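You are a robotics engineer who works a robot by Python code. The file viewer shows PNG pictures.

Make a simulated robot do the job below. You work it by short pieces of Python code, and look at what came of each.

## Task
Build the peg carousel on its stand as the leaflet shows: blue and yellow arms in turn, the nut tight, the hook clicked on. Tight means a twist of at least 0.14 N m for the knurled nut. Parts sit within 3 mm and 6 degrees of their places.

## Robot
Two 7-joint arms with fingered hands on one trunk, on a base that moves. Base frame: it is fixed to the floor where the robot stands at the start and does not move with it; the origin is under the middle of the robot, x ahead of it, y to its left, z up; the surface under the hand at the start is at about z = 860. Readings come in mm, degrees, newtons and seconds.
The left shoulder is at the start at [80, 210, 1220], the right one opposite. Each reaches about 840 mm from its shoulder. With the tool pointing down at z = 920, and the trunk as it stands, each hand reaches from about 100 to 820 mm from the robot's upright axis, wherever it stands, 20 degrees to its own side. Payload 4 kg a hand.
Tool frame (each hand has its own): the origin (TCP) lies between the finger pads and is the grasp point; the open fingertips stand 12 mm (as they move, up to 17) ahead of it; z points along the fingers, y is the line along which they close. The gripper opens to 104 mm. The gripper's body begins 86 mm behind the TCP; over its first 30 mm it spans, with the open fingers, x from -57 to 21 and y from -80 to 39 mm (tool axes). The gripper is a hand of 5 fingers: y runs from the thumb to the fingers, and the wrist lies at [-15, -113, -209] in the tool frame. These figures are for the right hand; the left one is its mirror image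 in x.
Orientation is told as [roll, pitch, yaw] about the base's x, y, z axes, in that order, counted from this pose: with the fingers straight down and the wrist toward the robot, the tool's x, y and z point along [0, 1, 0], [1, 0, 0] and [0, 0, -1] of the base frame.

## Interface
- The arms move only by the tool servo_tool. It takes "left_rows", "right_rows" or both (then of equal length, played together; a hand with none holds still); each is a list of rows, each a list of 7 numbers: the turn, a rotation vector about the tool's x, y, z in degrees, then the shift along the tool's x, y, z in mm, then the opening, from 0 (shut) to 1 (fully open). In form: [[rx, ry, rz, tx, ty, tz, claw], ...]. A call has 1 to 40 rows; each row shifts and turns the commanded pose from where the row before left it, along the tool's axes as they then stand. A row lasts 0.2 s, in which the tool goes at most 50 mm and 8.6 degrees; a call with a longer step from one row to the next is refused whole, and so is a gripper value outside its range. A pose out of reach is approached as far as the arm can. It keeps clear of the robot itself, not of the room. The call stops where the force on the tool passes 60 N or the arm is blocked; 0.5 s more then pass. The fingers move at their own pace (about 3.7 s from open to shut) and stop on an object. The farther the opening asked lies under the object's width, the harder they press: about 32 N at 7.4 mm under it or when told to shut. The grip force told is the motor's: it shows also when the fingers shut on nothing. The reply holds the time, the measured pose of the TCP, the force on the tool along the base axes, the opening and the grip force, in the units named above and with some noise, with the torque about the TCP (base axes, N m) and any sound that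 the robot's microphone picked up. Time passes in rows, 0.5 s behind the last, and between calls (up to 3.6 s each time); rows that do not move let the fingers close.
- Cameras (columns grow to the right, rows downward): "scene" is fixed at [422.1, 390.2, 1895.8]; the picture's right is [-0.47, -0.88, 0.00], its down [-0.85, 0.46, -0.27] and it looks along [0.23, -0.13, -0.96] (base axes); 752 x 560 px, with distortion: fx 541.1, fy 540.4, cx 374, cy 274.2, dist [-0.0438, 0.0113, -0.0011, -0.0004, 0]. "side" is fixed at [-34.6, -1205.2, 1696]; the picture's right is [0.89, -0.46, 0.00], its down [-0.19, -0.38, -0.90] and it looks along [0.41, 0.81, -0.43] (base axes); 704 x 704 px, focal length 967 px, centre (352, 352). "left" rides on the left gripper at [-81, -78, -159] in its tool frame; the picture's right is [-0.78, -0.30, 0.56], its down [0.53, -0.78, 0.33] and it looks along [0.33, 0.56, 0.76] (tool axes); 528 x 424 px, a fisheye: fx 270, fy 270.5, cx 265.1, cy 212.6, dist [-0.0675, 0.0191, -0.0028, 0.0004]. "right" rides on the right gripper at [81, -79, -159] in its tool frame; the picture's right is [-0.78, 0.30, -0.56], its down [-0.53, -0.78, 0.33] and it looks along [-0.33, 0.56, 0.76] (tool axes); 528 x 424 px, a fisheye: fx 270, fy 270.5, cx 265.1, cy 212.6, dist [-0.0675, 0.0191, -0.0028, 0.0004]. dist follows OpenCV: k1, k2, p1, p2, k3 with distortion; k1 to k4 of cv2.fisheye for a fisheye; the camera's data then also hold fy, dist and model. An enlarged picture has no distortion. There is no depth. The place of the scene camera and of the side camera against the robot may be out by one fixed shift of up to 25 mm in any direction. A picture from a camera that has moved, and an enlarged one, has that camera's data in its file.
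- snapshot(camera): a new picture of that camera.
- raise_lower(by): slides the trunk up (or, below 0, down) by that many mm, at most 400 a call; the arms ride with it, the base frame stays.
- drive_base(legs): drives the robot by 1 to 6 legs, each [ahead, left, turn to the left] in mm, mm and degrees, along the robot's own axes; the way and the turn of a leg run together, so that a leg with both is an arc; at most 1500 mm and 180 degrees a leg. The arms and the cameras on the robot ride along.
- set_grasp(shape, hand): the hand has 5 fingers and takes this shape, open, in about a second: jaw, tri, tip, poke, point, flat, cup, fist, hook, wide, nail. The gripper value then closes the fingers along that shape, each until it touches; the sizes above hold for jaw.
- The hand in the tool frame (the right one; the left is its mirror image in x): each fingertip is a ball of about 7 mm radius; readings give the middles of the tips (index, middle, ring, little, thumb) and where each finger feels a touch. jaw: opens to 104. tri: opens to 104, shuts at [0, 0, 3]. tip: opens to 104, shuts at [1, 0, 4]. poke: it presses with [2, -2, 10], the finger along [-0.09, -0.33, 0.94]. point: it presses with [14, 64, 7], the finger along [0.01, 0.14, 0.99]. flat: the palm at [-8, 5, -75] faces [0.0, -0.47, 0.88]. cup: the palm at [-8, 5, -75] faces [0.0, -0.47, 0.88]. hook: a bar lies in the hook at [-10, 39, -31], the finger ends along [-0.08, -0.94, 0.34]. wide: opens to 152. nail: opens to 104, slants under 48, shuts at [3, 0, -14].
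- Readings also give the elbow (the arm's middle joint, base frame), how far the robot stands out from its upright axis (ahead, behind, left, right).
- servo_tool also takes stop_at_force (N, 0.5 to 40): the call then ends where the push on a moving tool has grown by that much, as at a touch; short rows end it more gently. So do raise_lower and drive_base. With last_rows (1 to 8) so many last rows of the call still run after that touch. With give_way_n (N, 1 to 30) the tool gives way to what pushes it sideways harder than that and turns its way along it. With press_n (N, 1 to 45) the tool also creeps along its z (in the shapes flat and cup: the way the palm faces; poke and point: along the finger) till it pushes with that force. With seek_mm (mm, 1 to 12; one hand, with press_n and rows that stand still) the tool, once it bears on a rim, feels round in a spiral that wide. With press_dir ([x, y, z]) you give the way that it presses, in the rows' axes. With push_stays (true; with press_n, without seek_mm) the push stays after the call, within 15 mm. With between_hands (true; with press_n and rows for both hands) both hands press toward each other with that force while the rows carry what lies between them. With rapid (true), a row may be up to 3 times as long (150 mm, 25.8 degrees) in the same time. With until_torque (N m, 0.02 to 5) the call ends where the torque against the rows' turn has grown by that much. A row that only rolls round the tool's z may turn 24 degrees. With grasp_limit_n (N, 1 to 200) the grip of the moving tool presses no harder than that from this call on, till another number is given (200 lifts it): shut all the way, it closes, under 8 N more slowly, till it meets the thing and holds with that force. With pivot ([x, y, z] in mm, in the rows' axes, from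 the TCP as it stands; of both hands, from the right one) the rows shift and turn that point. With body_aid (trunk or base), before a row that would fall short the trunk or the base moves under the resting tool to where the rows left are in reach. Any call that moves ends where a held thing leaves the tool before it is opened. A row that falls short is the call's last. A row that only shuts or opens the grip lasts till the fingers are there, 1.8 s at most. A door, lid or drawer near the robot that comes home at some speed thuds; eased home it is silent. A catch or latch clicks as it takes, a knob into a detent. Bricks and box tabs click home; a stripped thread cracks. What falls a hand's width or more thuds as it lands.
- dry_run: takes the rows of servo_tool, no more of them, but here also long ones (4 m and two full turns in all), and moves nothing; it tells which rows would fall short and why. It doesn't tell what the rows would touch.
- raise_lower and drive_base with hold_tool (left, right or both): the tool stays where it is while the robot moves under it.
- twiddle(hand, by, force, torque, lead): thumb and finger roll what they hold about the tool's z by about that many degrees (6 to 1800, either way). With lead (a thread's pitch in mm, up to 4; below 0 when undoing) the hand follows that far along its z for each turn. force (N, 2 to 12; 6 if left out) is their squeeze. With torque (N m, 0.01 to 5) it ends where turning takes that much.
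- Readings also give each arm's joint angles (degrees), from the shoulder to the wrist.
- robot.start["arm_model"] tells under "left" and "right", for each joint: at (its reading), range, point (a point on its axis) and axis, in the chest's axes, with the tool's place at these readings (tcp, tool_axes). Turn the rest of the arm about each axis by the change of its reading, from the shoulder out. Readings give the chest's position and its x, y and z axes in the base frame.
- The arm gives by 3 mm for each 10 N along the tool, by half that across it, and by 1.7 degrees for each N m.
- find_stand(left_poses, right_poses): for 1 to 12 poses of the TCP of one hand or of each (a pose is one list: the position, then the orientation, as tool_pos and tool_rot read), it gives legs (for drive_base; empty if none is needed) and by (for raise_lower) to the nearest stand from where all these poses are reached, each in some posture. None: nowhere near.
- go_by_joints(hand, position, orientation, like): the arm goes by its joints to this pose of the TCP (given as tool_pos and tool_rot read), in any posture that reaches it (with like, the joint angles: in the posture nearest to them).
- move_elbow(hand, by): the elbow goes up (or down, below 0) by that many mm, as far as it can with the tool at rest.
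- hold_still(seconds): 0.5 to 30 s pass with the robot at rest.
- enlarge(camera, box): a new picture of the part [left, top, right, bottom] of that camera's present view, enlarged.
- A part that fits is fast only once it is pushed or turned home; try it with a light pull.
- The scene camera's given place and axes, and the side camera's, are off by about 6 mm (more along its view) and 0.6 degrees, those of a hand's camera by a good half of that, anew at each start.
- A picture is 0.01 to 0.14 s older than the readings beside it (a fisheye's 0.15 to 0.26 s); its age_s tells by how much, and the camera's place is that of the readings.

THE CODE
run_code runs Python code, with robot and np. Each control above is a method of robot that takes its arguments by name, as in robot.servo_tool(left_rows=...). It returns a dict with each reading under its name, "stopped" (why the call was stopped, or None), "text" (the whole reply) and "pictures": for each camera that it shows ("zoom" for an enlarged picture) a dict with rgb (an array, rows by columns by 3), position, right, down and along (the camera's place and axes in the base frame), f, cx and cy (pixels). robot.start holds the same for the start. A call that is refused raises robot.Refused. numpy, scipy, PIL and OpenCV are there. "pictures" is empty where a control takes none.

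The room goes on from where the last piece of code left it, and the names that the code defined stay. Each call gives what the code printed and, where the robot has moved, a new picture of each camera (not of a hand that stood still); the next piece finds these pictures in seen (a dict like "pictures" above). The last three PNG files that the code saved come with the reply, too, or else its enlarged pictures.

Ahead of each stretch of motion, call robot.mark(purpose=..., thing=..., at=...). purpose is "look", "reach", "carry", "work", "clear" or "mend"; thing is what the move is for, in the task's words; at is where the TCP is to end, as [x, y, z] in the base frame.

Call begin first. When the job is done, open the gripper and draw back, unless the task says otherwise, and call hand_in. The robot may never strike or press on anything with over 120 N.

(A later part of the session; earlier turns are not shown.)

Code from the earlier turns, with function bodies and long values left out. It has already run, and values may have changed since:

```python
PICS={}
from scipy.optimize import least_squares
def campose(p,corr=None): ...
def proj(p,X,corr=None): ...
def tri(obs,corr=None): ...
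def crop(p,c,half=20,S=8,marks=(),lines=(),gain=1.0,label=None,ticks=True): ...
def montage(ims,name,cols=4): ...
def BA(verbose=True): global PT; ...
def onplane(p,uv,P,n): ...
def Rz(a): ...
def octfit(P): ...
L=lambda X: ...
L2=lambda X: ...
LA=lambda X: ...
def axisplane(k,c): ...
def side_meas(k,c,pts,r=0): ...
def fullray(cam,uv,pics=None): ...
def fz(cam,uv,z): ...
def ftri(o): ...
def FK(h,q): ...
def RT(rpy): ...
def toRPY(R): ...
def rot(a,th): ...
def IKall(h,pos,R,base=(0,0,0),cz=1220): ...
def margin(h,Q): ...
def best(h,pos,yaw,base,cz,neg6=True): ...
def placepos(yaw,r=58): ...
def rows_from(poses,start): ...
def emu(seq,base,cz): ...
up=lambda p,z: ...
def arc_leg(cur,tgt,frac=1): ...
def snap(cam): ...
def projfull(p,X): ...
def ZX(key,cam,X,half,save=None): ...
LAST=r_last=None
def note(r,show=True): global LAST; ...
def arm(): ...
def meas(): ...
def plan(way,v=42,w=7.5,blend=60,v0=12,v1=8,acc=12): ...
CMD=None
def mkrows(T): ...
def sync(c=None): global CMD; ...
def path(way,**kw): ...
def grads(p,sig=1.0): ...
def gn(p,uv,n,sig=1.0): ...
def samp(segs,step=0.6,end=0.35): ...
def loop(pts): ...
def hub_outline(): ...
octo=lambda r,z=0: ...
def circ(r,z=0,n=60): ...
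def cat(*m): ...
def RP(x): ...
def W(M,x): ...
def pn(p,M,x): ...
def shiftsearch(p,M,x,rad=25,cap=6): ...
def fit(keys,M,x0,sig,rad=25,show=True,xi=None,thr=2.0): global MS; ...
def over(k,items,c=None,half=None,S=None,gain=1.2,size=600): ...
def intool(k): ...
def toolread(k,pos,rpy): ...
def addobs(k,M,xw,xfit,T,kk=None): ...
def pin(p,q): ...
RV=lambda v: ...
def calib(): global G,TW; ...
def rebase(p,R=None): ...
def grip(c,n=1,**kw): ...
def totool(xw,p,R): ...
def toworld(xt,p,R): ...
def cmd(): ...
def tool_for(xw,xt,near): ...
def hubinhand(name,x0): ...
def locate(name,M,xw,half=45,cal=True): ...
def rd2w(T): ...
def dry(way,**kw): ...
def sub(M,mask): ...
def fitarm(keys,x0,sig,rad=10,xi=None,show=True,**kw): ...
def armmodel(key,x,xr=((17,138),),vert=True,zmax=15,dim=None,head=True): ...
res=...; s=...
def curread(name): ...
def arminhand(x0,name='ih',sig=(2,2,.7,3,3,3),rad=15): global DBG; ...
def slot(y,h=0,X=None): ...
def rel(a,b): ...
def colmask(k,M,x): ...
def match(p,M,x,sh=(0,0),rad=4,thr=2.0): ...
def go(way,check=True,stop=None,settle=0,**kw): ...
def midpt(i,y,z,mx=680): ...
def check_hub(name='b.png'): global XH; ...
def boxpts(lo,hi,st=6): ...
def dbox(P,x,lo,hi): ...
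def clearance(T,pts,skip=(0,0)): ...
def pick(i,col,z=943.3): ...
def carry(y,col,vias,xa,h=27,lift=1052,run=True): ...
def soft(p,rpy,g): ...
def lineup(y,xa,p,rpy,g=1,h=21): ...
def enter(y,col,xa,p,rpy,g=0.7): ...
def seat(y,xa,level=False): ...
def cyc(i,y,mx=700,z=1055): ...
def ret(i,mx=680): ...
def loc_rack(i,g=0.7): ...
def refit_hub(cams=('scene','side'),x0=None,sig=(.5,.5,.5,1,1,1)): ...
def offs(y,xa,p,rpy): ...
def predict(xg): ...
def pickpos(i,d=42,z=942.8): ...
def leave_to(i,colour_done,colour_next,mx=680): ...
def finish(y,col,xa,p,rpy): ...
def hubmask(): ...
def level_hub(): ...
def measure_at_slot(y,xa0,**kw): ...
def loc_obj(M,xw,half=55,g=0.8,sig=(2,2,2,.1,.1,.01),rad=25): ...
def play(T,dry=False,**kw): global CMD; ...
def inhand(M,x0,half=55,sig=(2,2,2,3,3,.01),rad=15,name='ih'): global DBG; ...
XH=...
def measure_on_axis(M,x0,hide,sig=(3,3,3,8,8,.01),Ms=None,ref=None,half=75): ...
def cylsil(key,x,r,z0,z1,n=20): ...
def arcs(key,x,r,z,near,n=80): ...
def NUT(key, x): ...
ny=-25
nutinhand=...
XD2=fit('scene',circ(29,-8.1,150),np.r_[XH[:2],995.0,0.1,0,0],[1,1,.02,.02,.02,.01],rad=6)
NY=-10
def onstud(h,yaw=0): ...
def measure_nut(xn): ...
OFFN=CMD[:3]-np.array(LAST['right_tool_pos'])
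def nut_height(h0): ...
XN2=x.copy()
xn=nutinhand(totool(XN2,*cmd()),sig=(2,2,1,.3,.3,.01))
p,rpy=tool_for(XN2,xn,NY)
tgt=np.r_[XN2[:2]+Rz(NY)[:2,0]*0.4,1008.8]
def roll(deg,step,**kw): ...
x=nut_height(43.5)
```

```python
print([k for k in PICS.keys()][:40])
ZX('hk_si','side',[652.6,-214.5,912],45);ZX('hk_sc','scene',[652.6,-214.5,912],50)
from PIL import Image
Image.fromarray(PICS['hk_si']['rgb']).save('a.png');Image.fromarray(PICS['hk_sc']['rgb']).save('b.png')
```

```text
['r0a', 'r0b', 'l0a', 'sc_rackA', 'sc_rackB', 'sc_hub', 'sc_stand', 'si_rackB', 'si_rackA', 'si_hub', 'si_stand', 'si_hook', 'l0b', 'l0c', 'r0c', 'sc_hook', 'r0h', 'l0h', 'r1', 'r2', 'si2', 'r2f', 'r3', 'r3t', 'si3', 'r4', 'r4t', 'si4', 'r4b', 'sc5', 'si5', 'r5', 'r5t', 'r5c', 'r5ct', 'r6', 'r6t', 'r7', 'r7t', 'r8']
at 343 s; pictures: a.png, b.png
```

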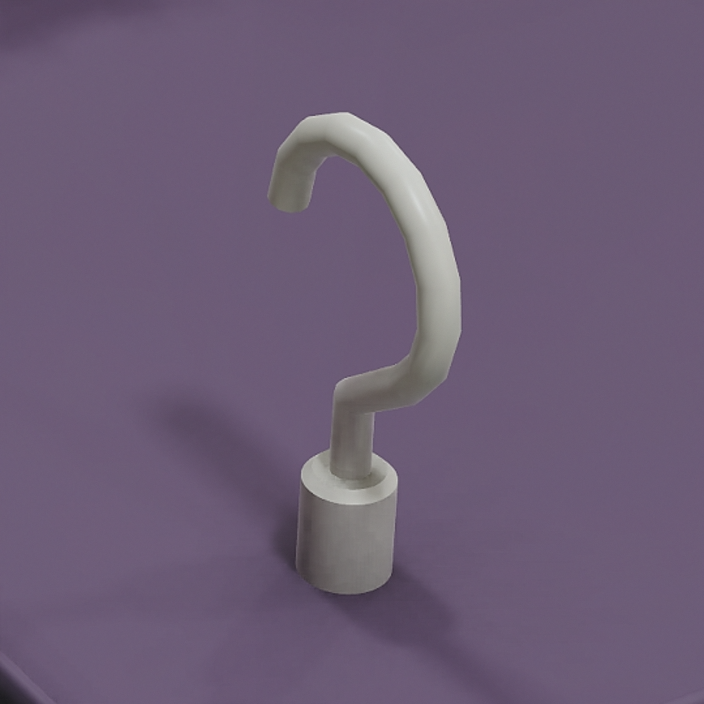

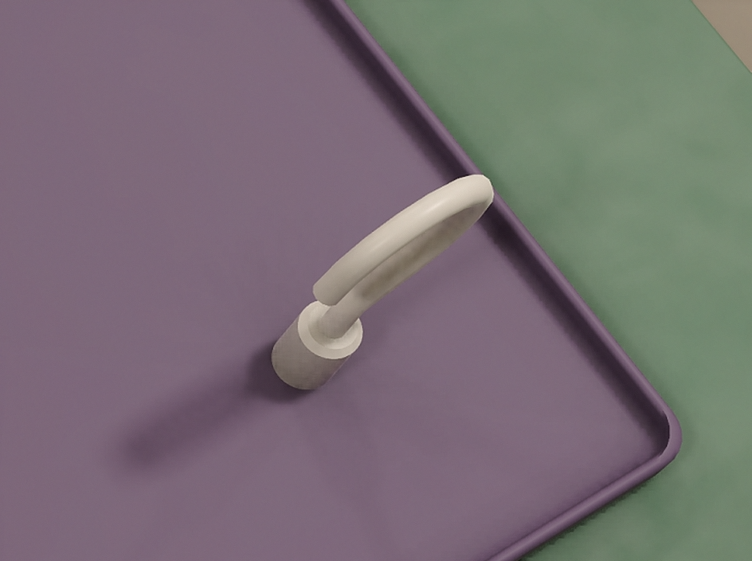

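```python
HP=dict(cx=0.,h=66.,R=26.,rw=4.,rs=9.05,hs=20.)
def LOOP(key,x,P=None,a0=15,a1=225,n=70):
    P=P or HP;c=RP(x).T@(campose(PICS[key])[1]-x[:3]);a=np.radians(np.linspace(a0,a1,n))
    C=np.c_[P['cx']+P['R']*np.cos(a),0*a,P['h']+P['R']*np.sin(a)];T=np.c_[-np.sin(a),0*a,np.cos(a)]
    N=np.cross(T,c-C);N/=np.linalg.norm(N,axis=1)[:,None]
    return cat((C+P['rw']*N,T),(C-P['rw']*N,T))
def SOCK(key,x,P=None):
    P=P or HP;r=P['rs'];h=P['hs']
    return cat(cylsil(key,x,r,1,h-1,20),arcs(key,x,r,0,True,60),arcs(key,x,r,h,True,60),cylsil(key,x,P['rw'],h+4,h+14,10))
def HOOK(key,x,P=None): return cat(SOCK(key,x,P),LOOP(key,x,P))
XK=np.array([652.6,-214.5,863.4,0,0,92.]);ks=['hk_si','hk_sc']
XK=fit(ks,[SOCK(k,XK) for k in ks],XK,(2,2,.3,.01,.01,.01),rad=8)
names=['cx','h','R','rw','rs','hs']
for rr in (14,10,6,4,3):
    ms=[match(PICS[k],HOOK(k,XK),XK,(0,0),rr,2.0) for k in ks]
    def res(v):
        P=dict(zip(names,v[4:]));x=np.r_[v[:3],0,0,v[3]]
        return np.concatenate([((proj(PICS[k],W(HOOK(k,x,P),x)[0][i])-q)*n).sum(1) for k,(i,q,n) in zip(ks,ms)]+[[(v[2]-863.4)/.1]])
    s=least_squares(res,np.r_[XK[:3],XK[5],[HP[n] for n in names]],loss='cauchy',f_scale=rr/3);v=s.x
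    XK=np.r_[v[:3],0,0,v[3]];HP=dict(zip(names,v[4:]))
print(XK,HP,np.median(abs(s.fun)))
montage([over(k,[(HOOK(k,XK),XK)],c=c,half=280,S=1) for k,c in zip(ks,[(352,352),(376,280)])],'a.png')
for yw in (2,-178):
    print(yw,dry([([598,476,1075],-21),([690,280,1080],-21+(yw+21)*.3),([652.6,-214.5,1010],yw),([652.6,-214.5,958],yw)]))
ZX('lf','scene',[1000,450,861],130);Image.fromarray(PICS['lf']['rgb']).save('b.png')
```

```text
['hk_si', 'hk_sc'] [ 653.03 -214.28  863.31    0.     -0.     92.  ] [('99/110', 0.16), ('99/110', 0.19)]
Traceback (most recent call last):
  File "code96", line 19, in <module>
    s=least_squares(res,np.r_[XK[:3],XK[5],[HP[n] for n in names]],loss='cauchy',f_scale=rr/3);v=s.x
  File "code96", line 18, in res
    return np.concatenate([((proj(PICS[k],W(HOOK(k,x,P),x)[0][i])-q)*n).sum(1) for k,(i,q,n) in zip(ks,ms)]+[[(v[2]-863.4)/.1]])
                                          ~~~~~~~~~~~~~~~~~~~^^^
IndexError: index 248 is out of bounds for axis 0 with size 248
at 343 s; pictures: none, as the robot has not moved
```

```python
def narc(key,x,r,z,n=24,w=70):
    c=RP(x).T@(campose(PICS[key])[1]-x[:3]);a=np.arctan2(c[1],c[0])+np.radians(np.linspace(-w,w,n))
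    return np.c_[r*np.cos(a),r*np.sin(a),np.full(n,z)],np.c_[-np.sin(a),np.cos(a),0*a]
def SOCK(key,x,P=None):
    P=P or HP;r=P['rs'];h=P['hs']
    return cat(cylsil(key,x,r,1,h-1,20),narc(key,x,r,0),narc(key,x,r,h),cylsil(key,x,P['rw'],h+4,h+14,10))
for rr in (14,10,6,4,3):
    ms=[match(PICS[k],HOOK(k,XK),XK,(0,0),rr,2.0) for k in ks]
    s=least_squares(res,np.r_[XK[:3],XK[5],[HP[n] for n in names]],loss='cauchy',f_scale=rr/3);v=s.x
    XK=np.r_[v[:3],0,0,v[3]];HP=dict(zip(names,v[4:]))
print(XK,HP,np.median(abs(s.fun)))
montage([over(k,[(HOOK(k,XK),XK)],c=c,half=280,S=1) for k,c in zip(ks,[(352,352),(376,280)])],'a.png')
for yw in (2,):
    print(yw,dry([([598,476,1075],-21),([690,280,1080],-21+(yw+21)*.3),([652.6,-214.5,1010],yw),([652.6,-214.5,958],yw),([652.6,-214.5,1060],yw),([690,280,1150],-10),([598,476,1140],-18),([598,476,1105],-18)]))
ZX('lf','scene',[1000,450,861],130);Image.fromarray(PICS['lf']['rgb']).save('b.png')
```

```text
[ 653.11 -214.29  863.29    0.      0.     92.64] {'cx': np.float64(-0.4694496006842414), 'h': np.float64(68.43937291279612), 'R': np.float64(23.741704057631352), 'rw': np.float64(3.7232528070116437), 'rs': np.float64(9.038584941610578), 'hs': np.float64(19.963352110319867)} 0.35494641362628543
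2 every row is in reach
at 343 s; pictures: scene, side, a.png, b.png
```

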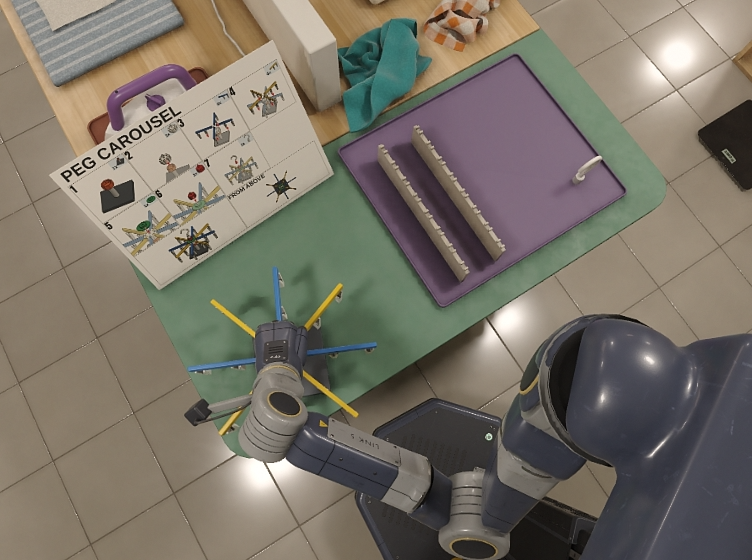

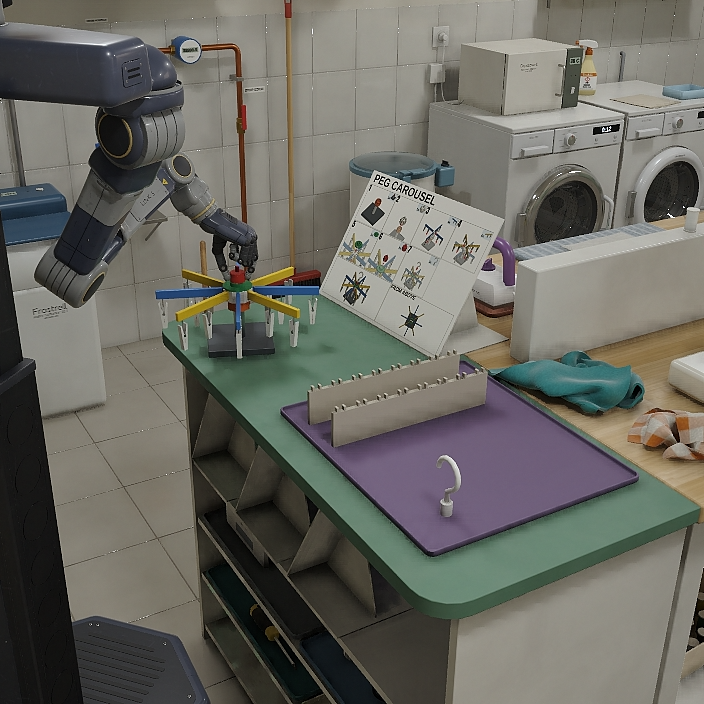

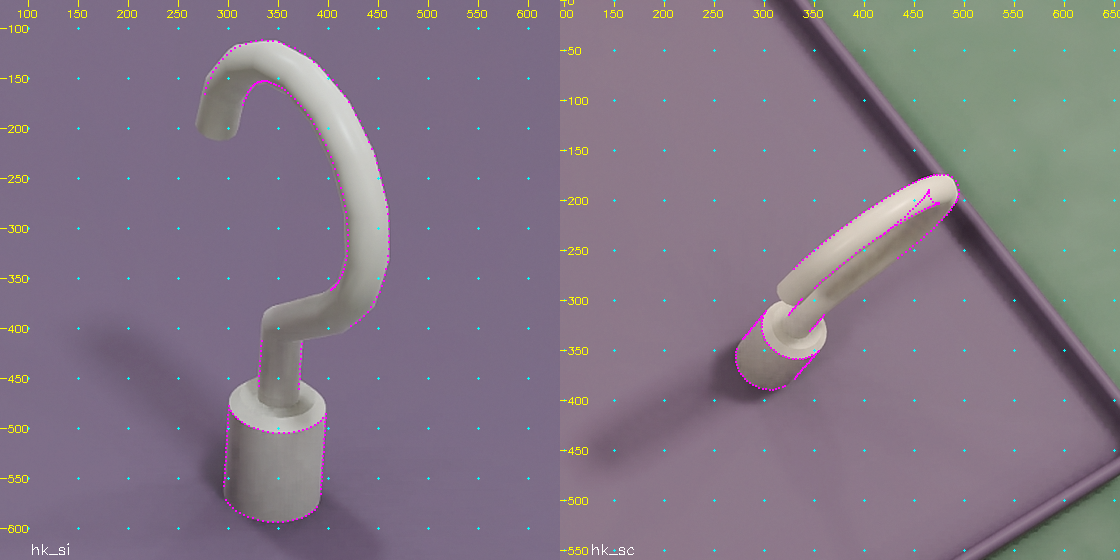

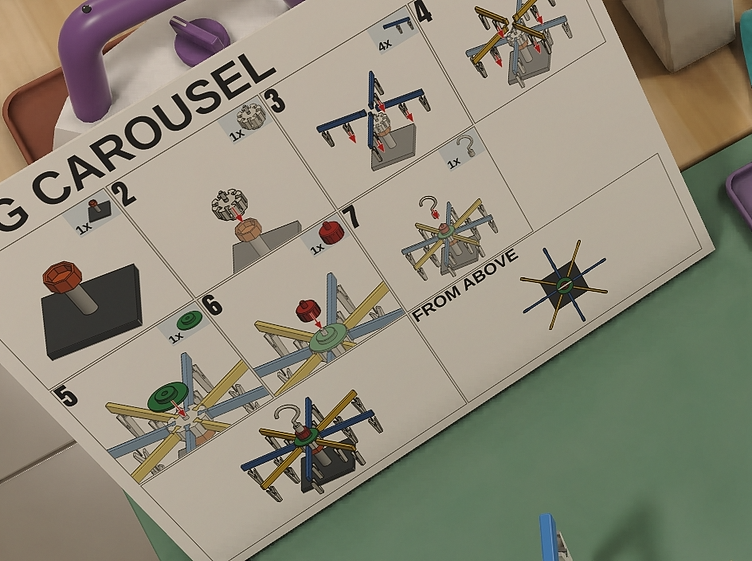

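```python
r=note(robot.hold_still(seconds=0.6))
if r['right_torque'][2]>=0.15:
    robot.mark(purpose='clear',thing='knurled nut',at=[598,476,1065])
    grip(0.38,1)
    go([([598.2,475.8,1065],-21,0.42)])
    note(robot.set_grasp(shape='tri',hand='right'));CMD[6]=1
    GK=XK[:3]+[0,0,92+2.0]+Rz(2.6)@np.array([0.5,0,0])
    robot.mark(purpose='reach',thing='hook',at=list(GK))
    go([([690,280,1080],-14,0.8),(up(GK,1040)+[0,20,0],2.6,0.35),(up(GK,990),2.6,0.3)],blend=[100,40],settle=2)
    print(GK)
```

```text
t 343.3 pos [595.9, 473.4, 1006.9] rot [0.1, 0.0, -20.9] F [-1.1, -0.6, 0.2] T [-0.02, -0.03, 0.22] w 22.3 g 17.3 stop None
   right_mean force [-1.38, -0.27, 0.32]
   right_touch [[-0.2, 13.9, 4.3], None, None, None, [1.0, -16.6, 3.6]]
t 344.8 pos [594.7, 473.8, 1007.5] rot [0.1, 0.0, -21.1] F [0.1, 0.5, -0.1] T [-0.04, -0.01, -0.02] w 39.4 g 0.0 stop None right joints allow a turn about the tool's z of: [140.0, -140.0]
   right_mean force [-0.16, -0.32, 0.17]
t 346.0 pos [595.0, 473.7, 1065.3] rot [0.0, 0.0, -21.3] F [0.3, 0.4, -0.1] T [0.01, 0.02, 0.01] w 42.0 g 0.1 stop None right joints allow a turn about the tool's z of: [140.0, -120.0]
t 346.9 pos [594.8, 473.9, 1065.1] rot [0.0, 0.0, -21.3] F [0.0, 0.1, -1.0] T [-0.01, -0.04, 0.0] w 97.7 g 0.1 stop None
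t 352.5 pos [651.0, -216.4, 987.2] rot [-0.1, 0.1, 2.5] F [-0.4, -0.3, -0.5] T [-0.02, -0.01, -0.01] w 32.2 g 0.0 stop None right joints allow a turn about the tool's z of: [180.0, -50.0]
   right_mean force [-0.26, 0.1, 0.07]
[ 653.6  -214.26  957.29]
at 352 s; pictures: scene, right, side
```

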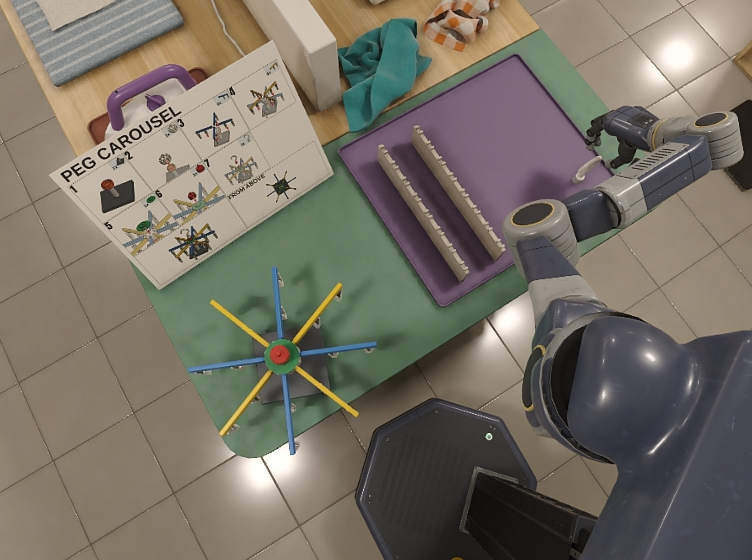

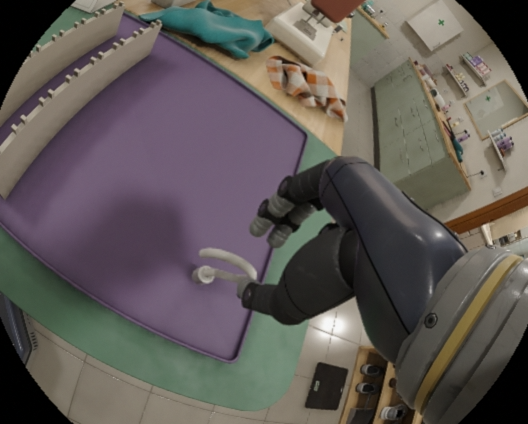

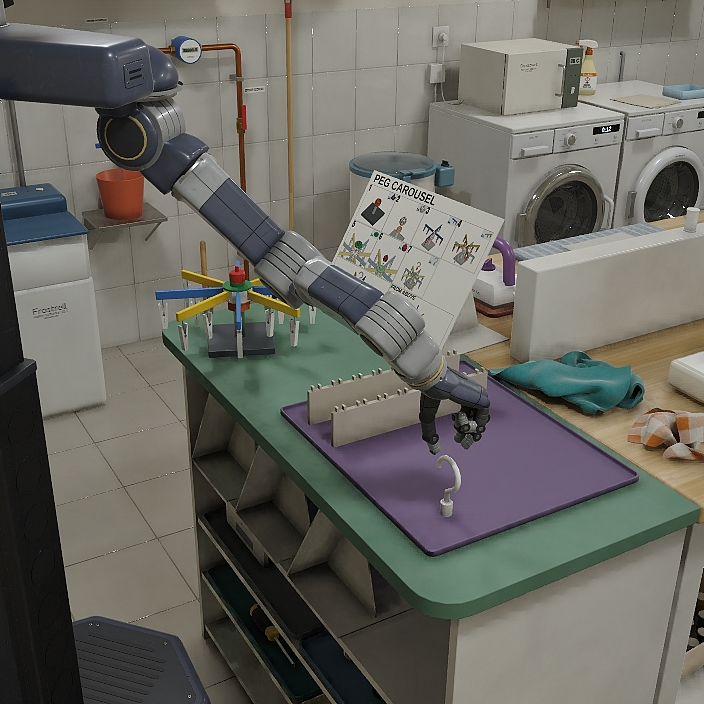

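```python
ZX('ob','right',XK[:3]+[0,0,55],55);k=intool('ob');Tr=curread('ob');x0=totool(XK,*Tr);print(x0)
x=fit(k,HOOK(k,x0),x0,(2,2,2,.15,.15,.5),rad=20)
p,rpy=tool_for(XK,x,CMD[5]);print('TCP',p,rpy,'-read',p-Tr[0],'-cmd',p-CMD[:3],Tr[0],CMD)
ZX('sd','side',XK[:3]+[0,0,100],58)
tips=np.array(LAST['right_fingertips'])@RT(rpy).T+p
montage([over(k,[(HOOK(k,x),x)],c=(264,264),half=264),crop('sd',(352,352),300,1,marks=proj(PICS['sd'],tips))],'a.png')
ZX('n_si','side',XN2[:3],58);ZX('n_sc','scene',XN2[:3],63)
print(XN2);XN3=fit(['n_si','n_sc'],[NUT(k_,XN2) for k_ in ('n_si','n_sc')],XN2,(2,2,2,.5,.5,.01),rad=8)
montage([over(k_,[(NUT(k_,XN3),XN3)],half=100,S=3) for k_ in ('n_si','n_sc')],'b.png')
print(XD2,XH)
```

```text
[  1.02   2.27 123.34 179.96   0.11  -0.4 ]
['obt'] [  1.87   3.03 123.53 179.95   0.07  -0.26] [('161/248', 0.19)]
TCP [ 650.25 -216.11  986.83] [-0.08  0.05  2.38] -read [-0.7  -0.96  0.2 ] -cmd [-3.35 -1.85 -3.17] [ 650.95 -215.15  986.63] [ 653.6  -214.26  990.      0.      0.      2.6     0.3 ]
[ 598.05  475.7  1026.52    0.14   -0.22   15.  ]
['n_si', 'n_sc'] [ 598.01  476.05 1026.38    0.01   -0.06   15.  ] [('144/173', 0.23), ('158/173', 0.17)]
[597.55 475.6  995.     0.1    0.     0.  ] [598.06 475.69 982.9    0.15  -0.05 -17.06]
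at 352 s; pictures: a.png, b.png
```

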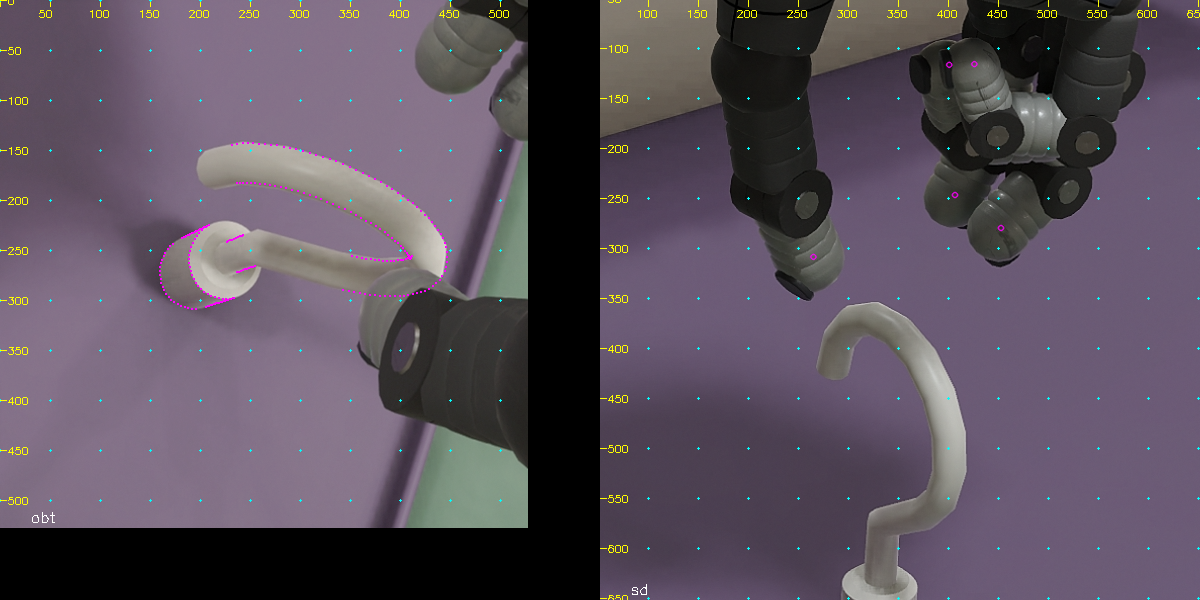

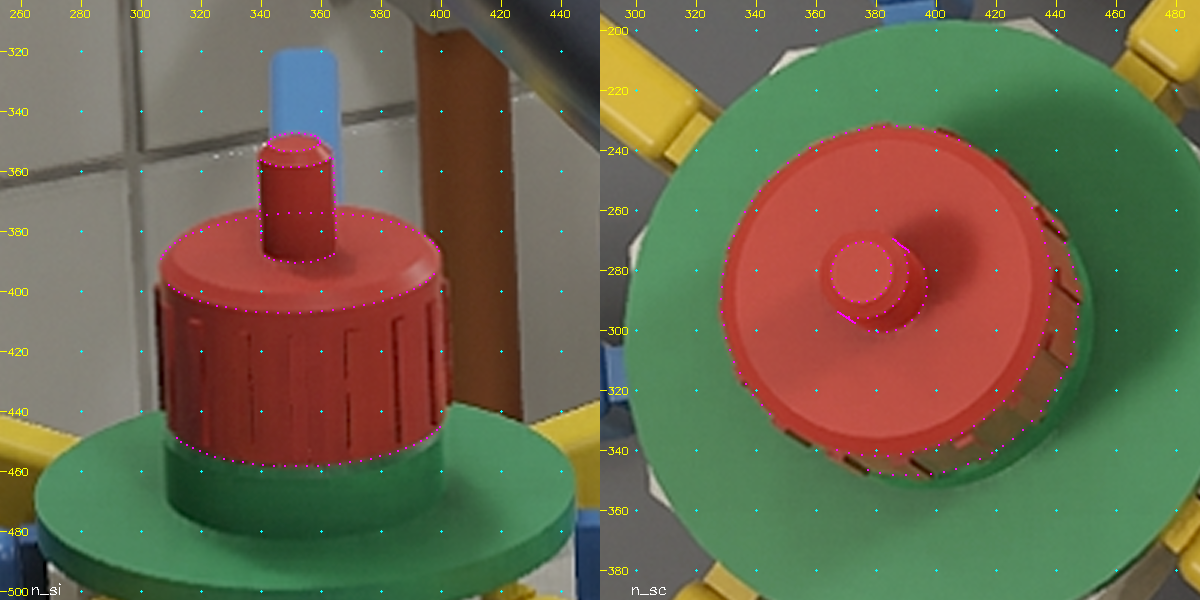

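```python
soft(p,rpy,0.95)
go([(GK,2.6,0.2)],v=20,v0=8,v1=5,acc=6,settle=2)
ZX('ob','right',XK[:3]+[0,0,55],60);k=intool('ob');x0=totool(XK,*cmd());print(x0)
x=fit(k,HOOK(k,x0),x0,(2,2,2,.15,.15,.5),rad=15)
if np.linalg.norm(x[:3]-x0[:3])<1.6:
    grip(0,1,grasp_limit_n=12);grip(0,2)
    print(LAST['right_fingertips'])
ZX('sd','side',XK[:3]+[0,0,65],58);ZX('ob2','right',XK[:3]+[0,0,55],60);k=intool('ob2')
xt=fit(k,HOOK(k,x),x,(2,2,2,3,3,3),rad=15);xs=fit('sd',HOOK('sd',XK),XK,(2,2,2,3,3,3),rad=10)
montage([over(k,[(HOOK(k,xt),xt)],c=(264,264),half=264),over('sd',[(HOOK('sd',xs),xs)],c=(352,352),half=300,S=1)],'a.png')
```

```text
t 353.8 pos [654.7, -214.4, 959.0] rot [0.3, -0.1, 2.9] F [0.1, 0.0, -0.9] T [0.0, -0.02, 0.0] w 21.8 g 0.0 stop None right joints allow a turn about the tool's z of: [170.0, -40.0]
   right_mean force [-0.04, -0.07, 0.03]
[  0.    -0.5   94.   180.     0.    -0.04]
['obt'] [ -1.43  -1.06  95.11 179.75  -0.1    0.47] [('147/248', 0.23)]
['ob2t'] [ -1.32  -1.37  93.93 179.64  -1.39  -1.01] [('173/248', 0.48)]
['sd'] [ 652.54 -214.98  863.89   -0.12    0.26   93.64] [('179/248', 0.31)]
at 354 s; pictures: scene, right, side, a.png
```

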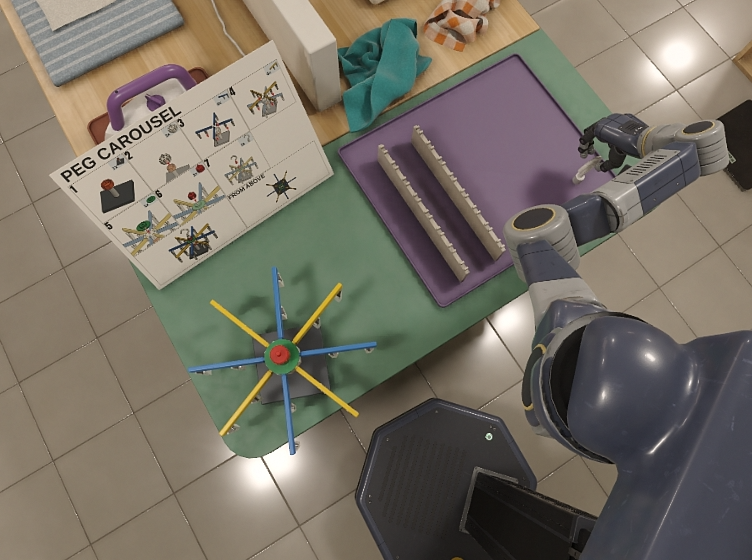

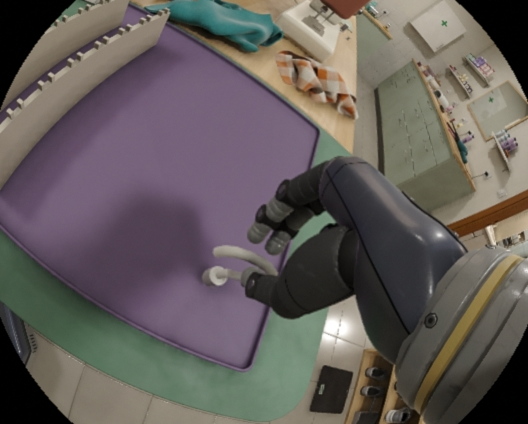

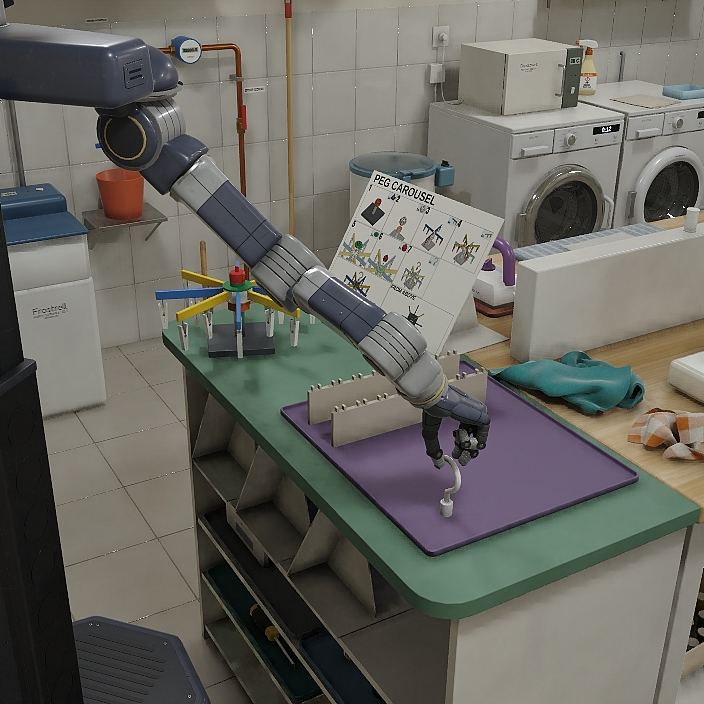

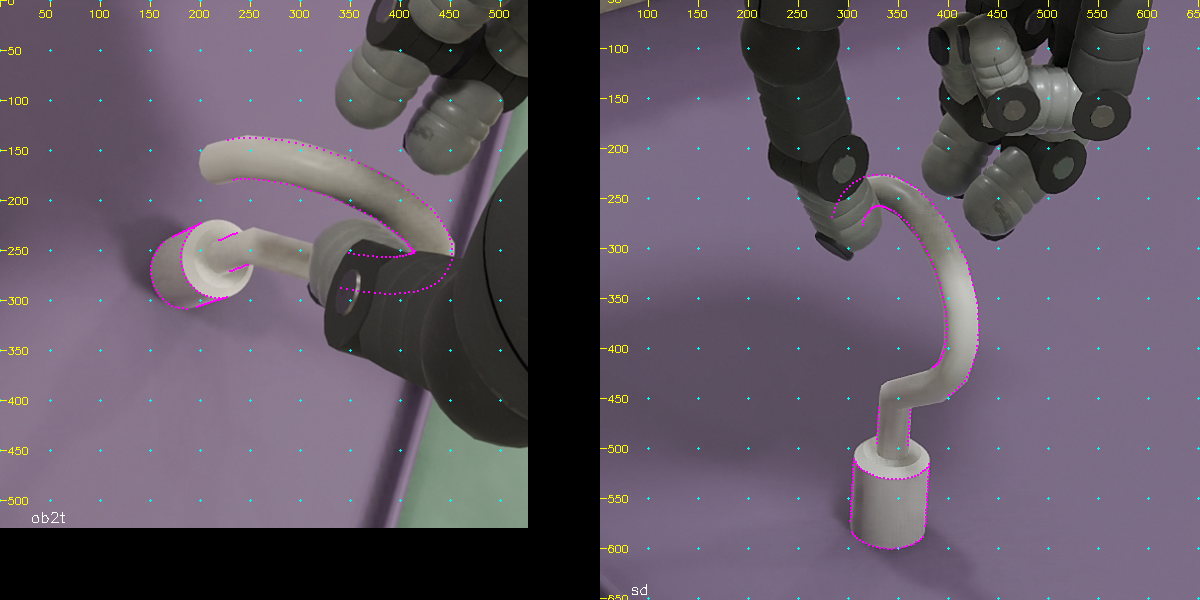

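```python
p,rpy=tool_for(XK,x,CMD[5]);soft(p,rpy,0.85);CMD[3:6]=[0,0,2.6]
T=np.array([np.r_[GK,0,0,2.6,c] for c in (0.2,0.2,0,0,0)])
play(T,grasp_limit_n=12);print(LAST['right_fingertips'])
ZX('sd','side',XK[:3]+[0,0,65],58);ZX('ob2','right',XK[:3]+[0,0,55],60);k=intool('ob2');x0=totool(XK,*cmd())
xt=fit(k,HOOK(k,x0),x0,(1,1,.5,2,2,2),rad=15);xs=fit('sd',HOOK('sd',XK),XK,(1,1,.3,2,2,2),rad=10)
montage([over(k,[(HOOK(k,xt),xt)],c=(264,264),half=264),over('sd',[(HOOK('sd',xs),xs)],c=(352,352),half=300,S=1)],'a.png')
```

```text
t 356.2 pos [653.2, -214.6, 957.1] rot [0.3, -0.1, 2.9] F [-0.5, -1.3, -0.1] T [-0.05, -0.03, -0.03] w 3.5 g 12.2 stop None right joints allow a turn about the tool's z of: [170.0, -40.0]
   right_mean force [0.15, 0.09, 0.32]
   right_touch [[8.3, 3.8, 3.9], [-8.6, 2.2, 4.5], None, None, [0.1, -4.3, 2.4]]
[[7.2, 7.9, 4.6], [-8.6, 6.7, 4.4], [-24.9, -6.5, -63.0], [-36.4, -7.9, -68.8], [-0.2, -10.0, 2.4]]
['ob2t'] [ -0.6   -1.47  93.57 180.03  -0.26   4.28] [('137/248', 0.23)]
['sd'] [ 652.54 -214.38  863.26   -0.09    0.66   90.14] [('173/248', 0.37)]
at 356 s; pictures: scene, right, side, a.png
```

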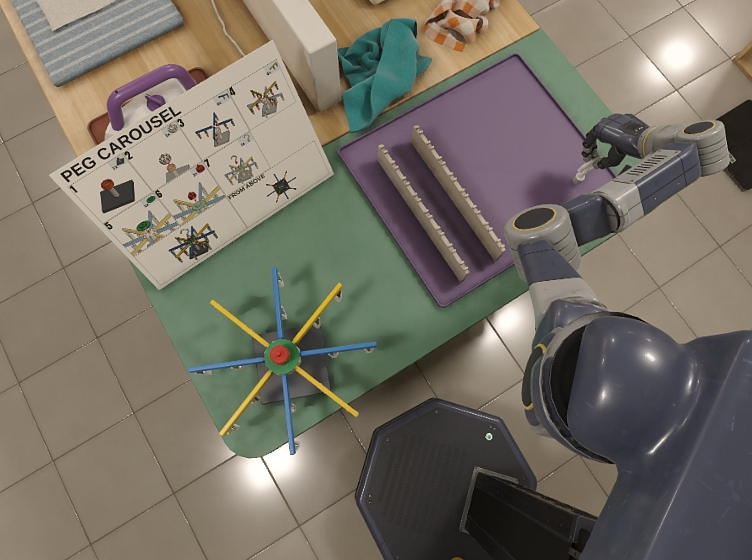

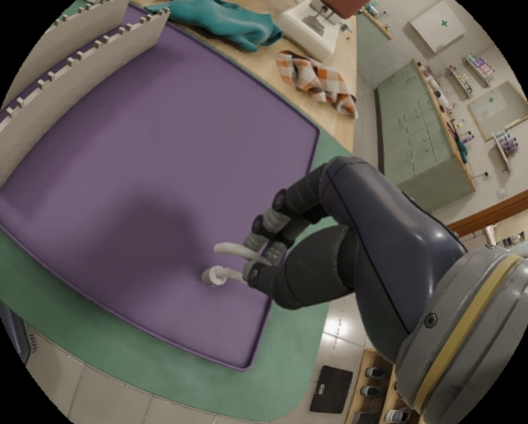

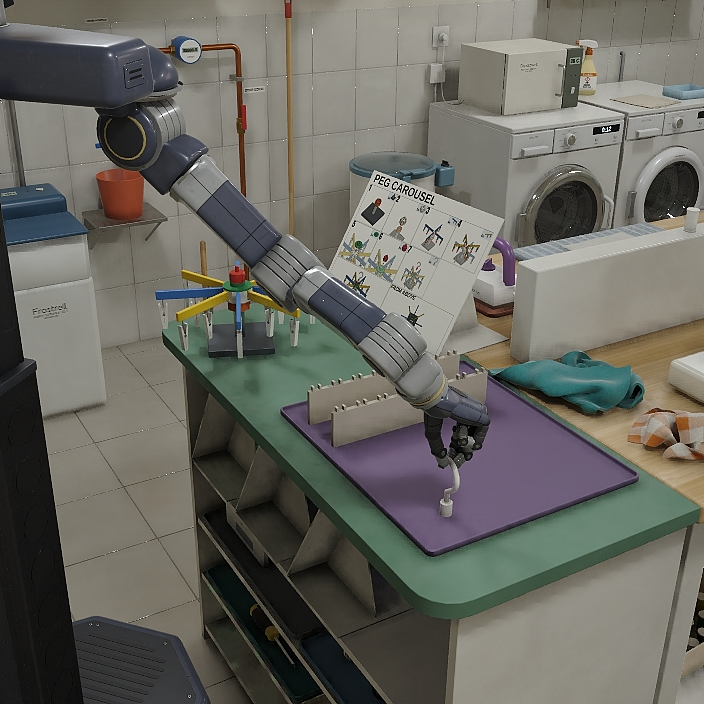

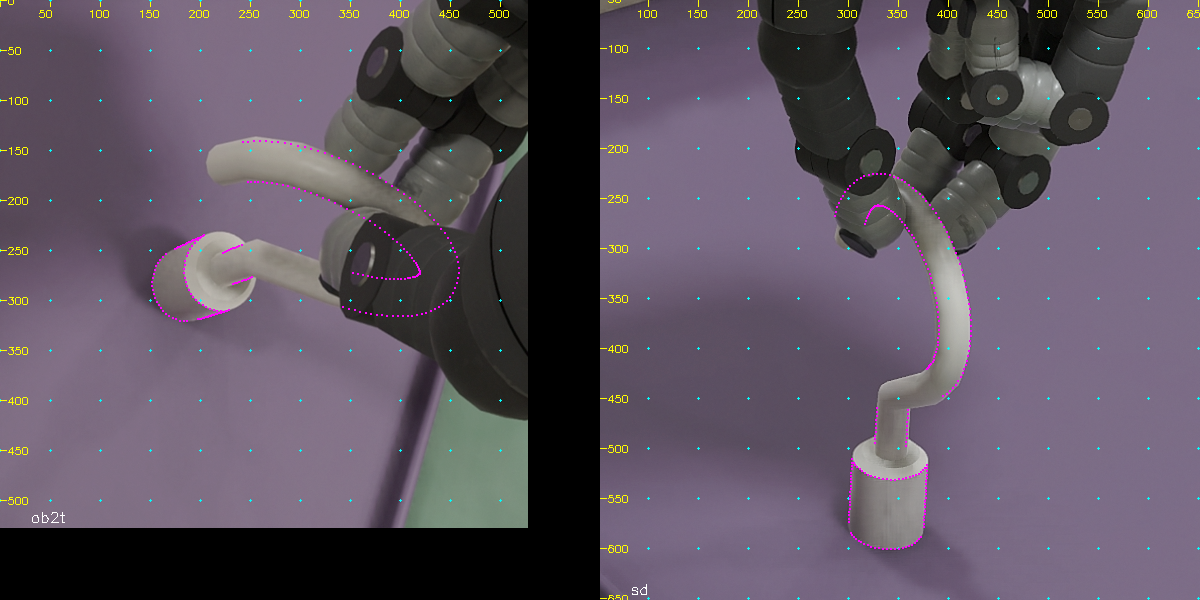

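```python
robot.mark(purpose='carry',thing='hook',at=[598,476,1120])
go([(up(GK,985),2.6,0)],v=20,v0=4,v1=10,acc=5)
ZX('ob2','right',toworld(xt,*cmd())[:3]+[0,0,55],60);k=intool('ob2')
xt2=fit(k,HOOK(k,xt),xt,(3,3,.5,2,2,2),rad=15)
xw=toworld(xt2,*cmd());ZX('sd','side',xw[:3]+[0,0,55],58);xs=fit('sd',HOOK('sd',xw),xw,(1,1,1,1,1,2),rad=15);print(xw)
montage([over(k,[(HOOK(k,xt2),xt2)],c=(264,264),half=264),over('sd',[(HOOK('sd',xs),xs)],c=(352,352),half=300,S=1)],'b.png')
def onpin(h): return np.r_[XN3[:2],XN3[2]+h,0,0,72.6]
if np.linalg.norm(xt2[:3]-xt[:3])<6 and LAST['right_finger_force']>9:
    xt=xt2;p,rpy=tool_for(onpin(12),xt,-15);print(p,rpy)
    go([(up(GK,1060),2.6,0),([690,280,1160],-10,0),(p+[0,0,25],rpy,0),(p,rpy,0)],blend=[60,100,22],v1=5,acc=9,settle=3)
```

```text
t 357.4 pos [653.2, -216.6, 986.1] rot [0.3, -0.1, 2.9] F [-0.1, -0.4, 0.5] T [0.0, 0.03, -0.01] w 3.6 g 11.8 stop None right joints allow a turn about the tool's z of: [180.0, -50.0]
   right_touch [[8.5, 4.4, 4.0], [-7.5, 1.7, 4.3], None, None, [-0.2, -5.5, 1.3]]
['ob2t'] [ -0.25  -6.25  93.35 180.84  -1.61   1.37] [('93/248', 0.21)]
['sd'] [ 648.22 -215.62  891.26    2.88    2.35   89.65] [('102/248', 0.54)]
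[ 647.37 -214.8   891.65    0.84    1.61   91.23]
[ 602.    472.48 1131.79] [  1.58  -0.88 -16.03]
t 363.4 pos [598.5, 471.3, 1132.9] rot [1.8, -1.0, -15.7] F [0.3, 1.4, -0.3] T [-0.04, -0.04, -0.04] w 5.2 g 11.7 stop None right joints allow a turn about the tool's z of: [150.0, -90.0]
   right_mean force [-0.1, 0.19, -0.19]
   right_touch [[9.1, 3.8, 3.7], [-9.0, 2.0, 3.3], None, None, [-0.2, -5.4, 2.4]]
at 363 s; pictures: scene, right, side, b.png
```

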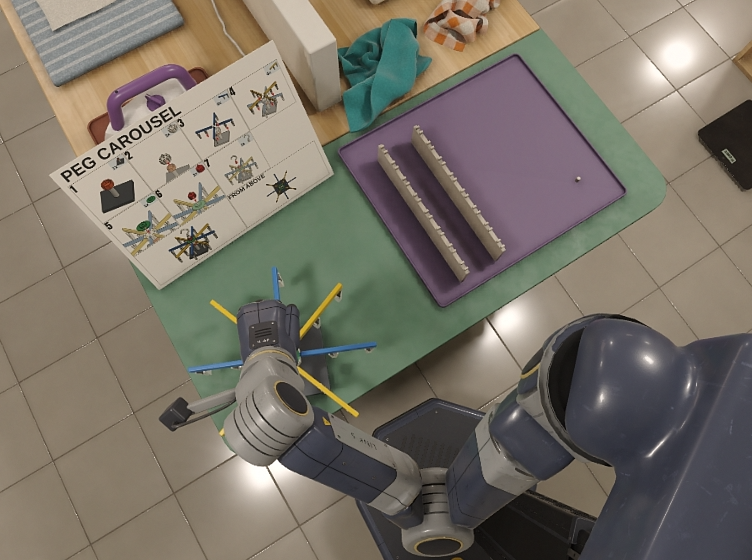

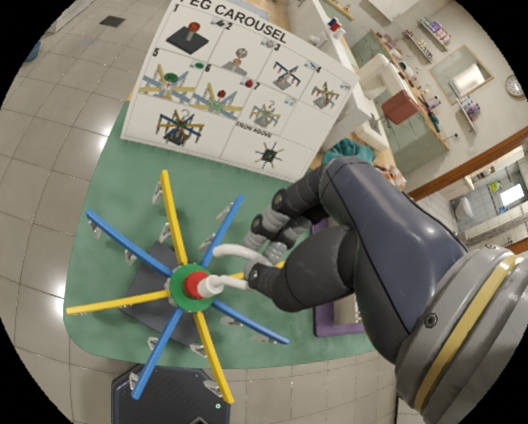

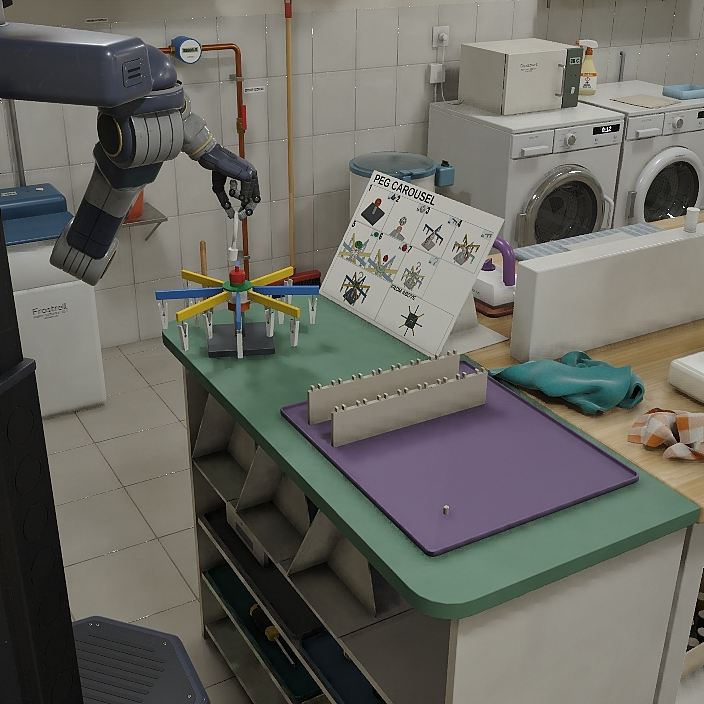

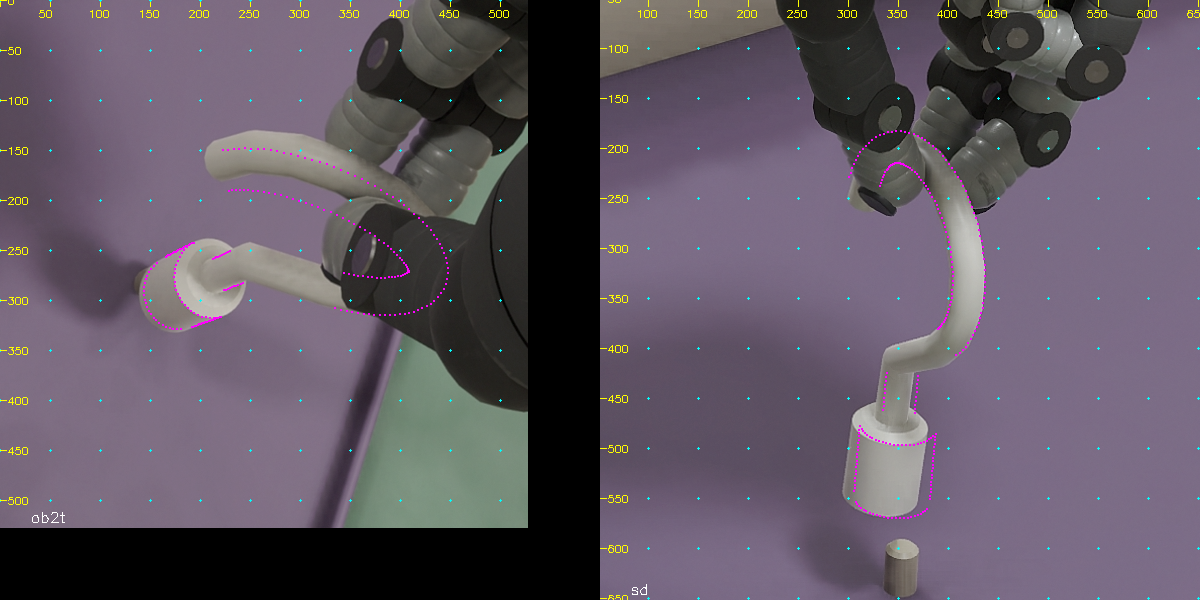

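```python
def hookfit(k,x0,sw=range(-10,11,2),sw2=(-2,0,2),sig=(3,3,.5,4,4,4),M=HOOK):
    top=x0[:3]+RP(x0)@[0,0,92];out=[]
    for a in sw:
        for b in sw2:
            x=x0.copy();x[3]+=a;x[4]+=b;x[:3]=top-RP(x)@[0,0,92]
            for it in range(2): x=fit(k,M(k,x),x,sig,rad=8 if it==0 else 0,show=False)
            i,q,n=MS[0];e=abs(((proj(PICS[k],W(M(k,x),x)[0][i])-q)*n).sum(1));out.append((np.exp(-e**2/1.0).sum(),x))
    out.sort(key=lambda t:-t[0])
    for s,x in out[:3]: print(round(s,1),x,x[:3]+RP(x)@[0,0,92])
    return out[0][1]
ZX('ih','right',XN3[:3]+[0,0,40],62);k=intool('ih');Tr=curread('ih')
xt=hookfit(k,np.array([-0.4,-1.2,93.6,180,0,4.]))
print(Tr[0],toRPY(Tr[1]),CMD)
xw=toworld(xt,*Tr);print('read-based',xw)
ZX('sd','side',XN3[:3]+[0,0,45],58);xs=fit('sd',HOOK('sd',xw),xw,(1.5,1.5,1.5,1,1,2),rad=12)
montage([over(k,[(HOOK(k,xt),xt)],c=(264,264),half=264),over('sd',[(HOOK('sd',xs),xs)],c=(352,352),half=200,S=2)],'a.png')
```

```text
130.9 [ -0.4  -14.09  92.59 188.2   -1.35   5.78] [ 0.42 -0.82  1.56]
130.1 [ -0.35 -14.12  92.43 188.19  -1.33   5.7 ] [ 0.45 -0.87  1.4 ]
130.1 [ -0.37 -14.11  92.52 188.21  -1.32   5.72] [ 0.41 -0.83  1.48]
[ 601.66  473.22 1132.56] [  1.71  -0.97 -16.01] [ 602.    472.48 1131.79    1.58   -0.88  -16.03    0.  ]
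read-based [ 590.27  478.95 1039.77    7.41   -0.45   68.22]
['sd'] [ 590.    478.96 1040.58    7.89   -0.53   68.42] [('180/248', 0.29)]
at 363 s; pictures: a.png
```

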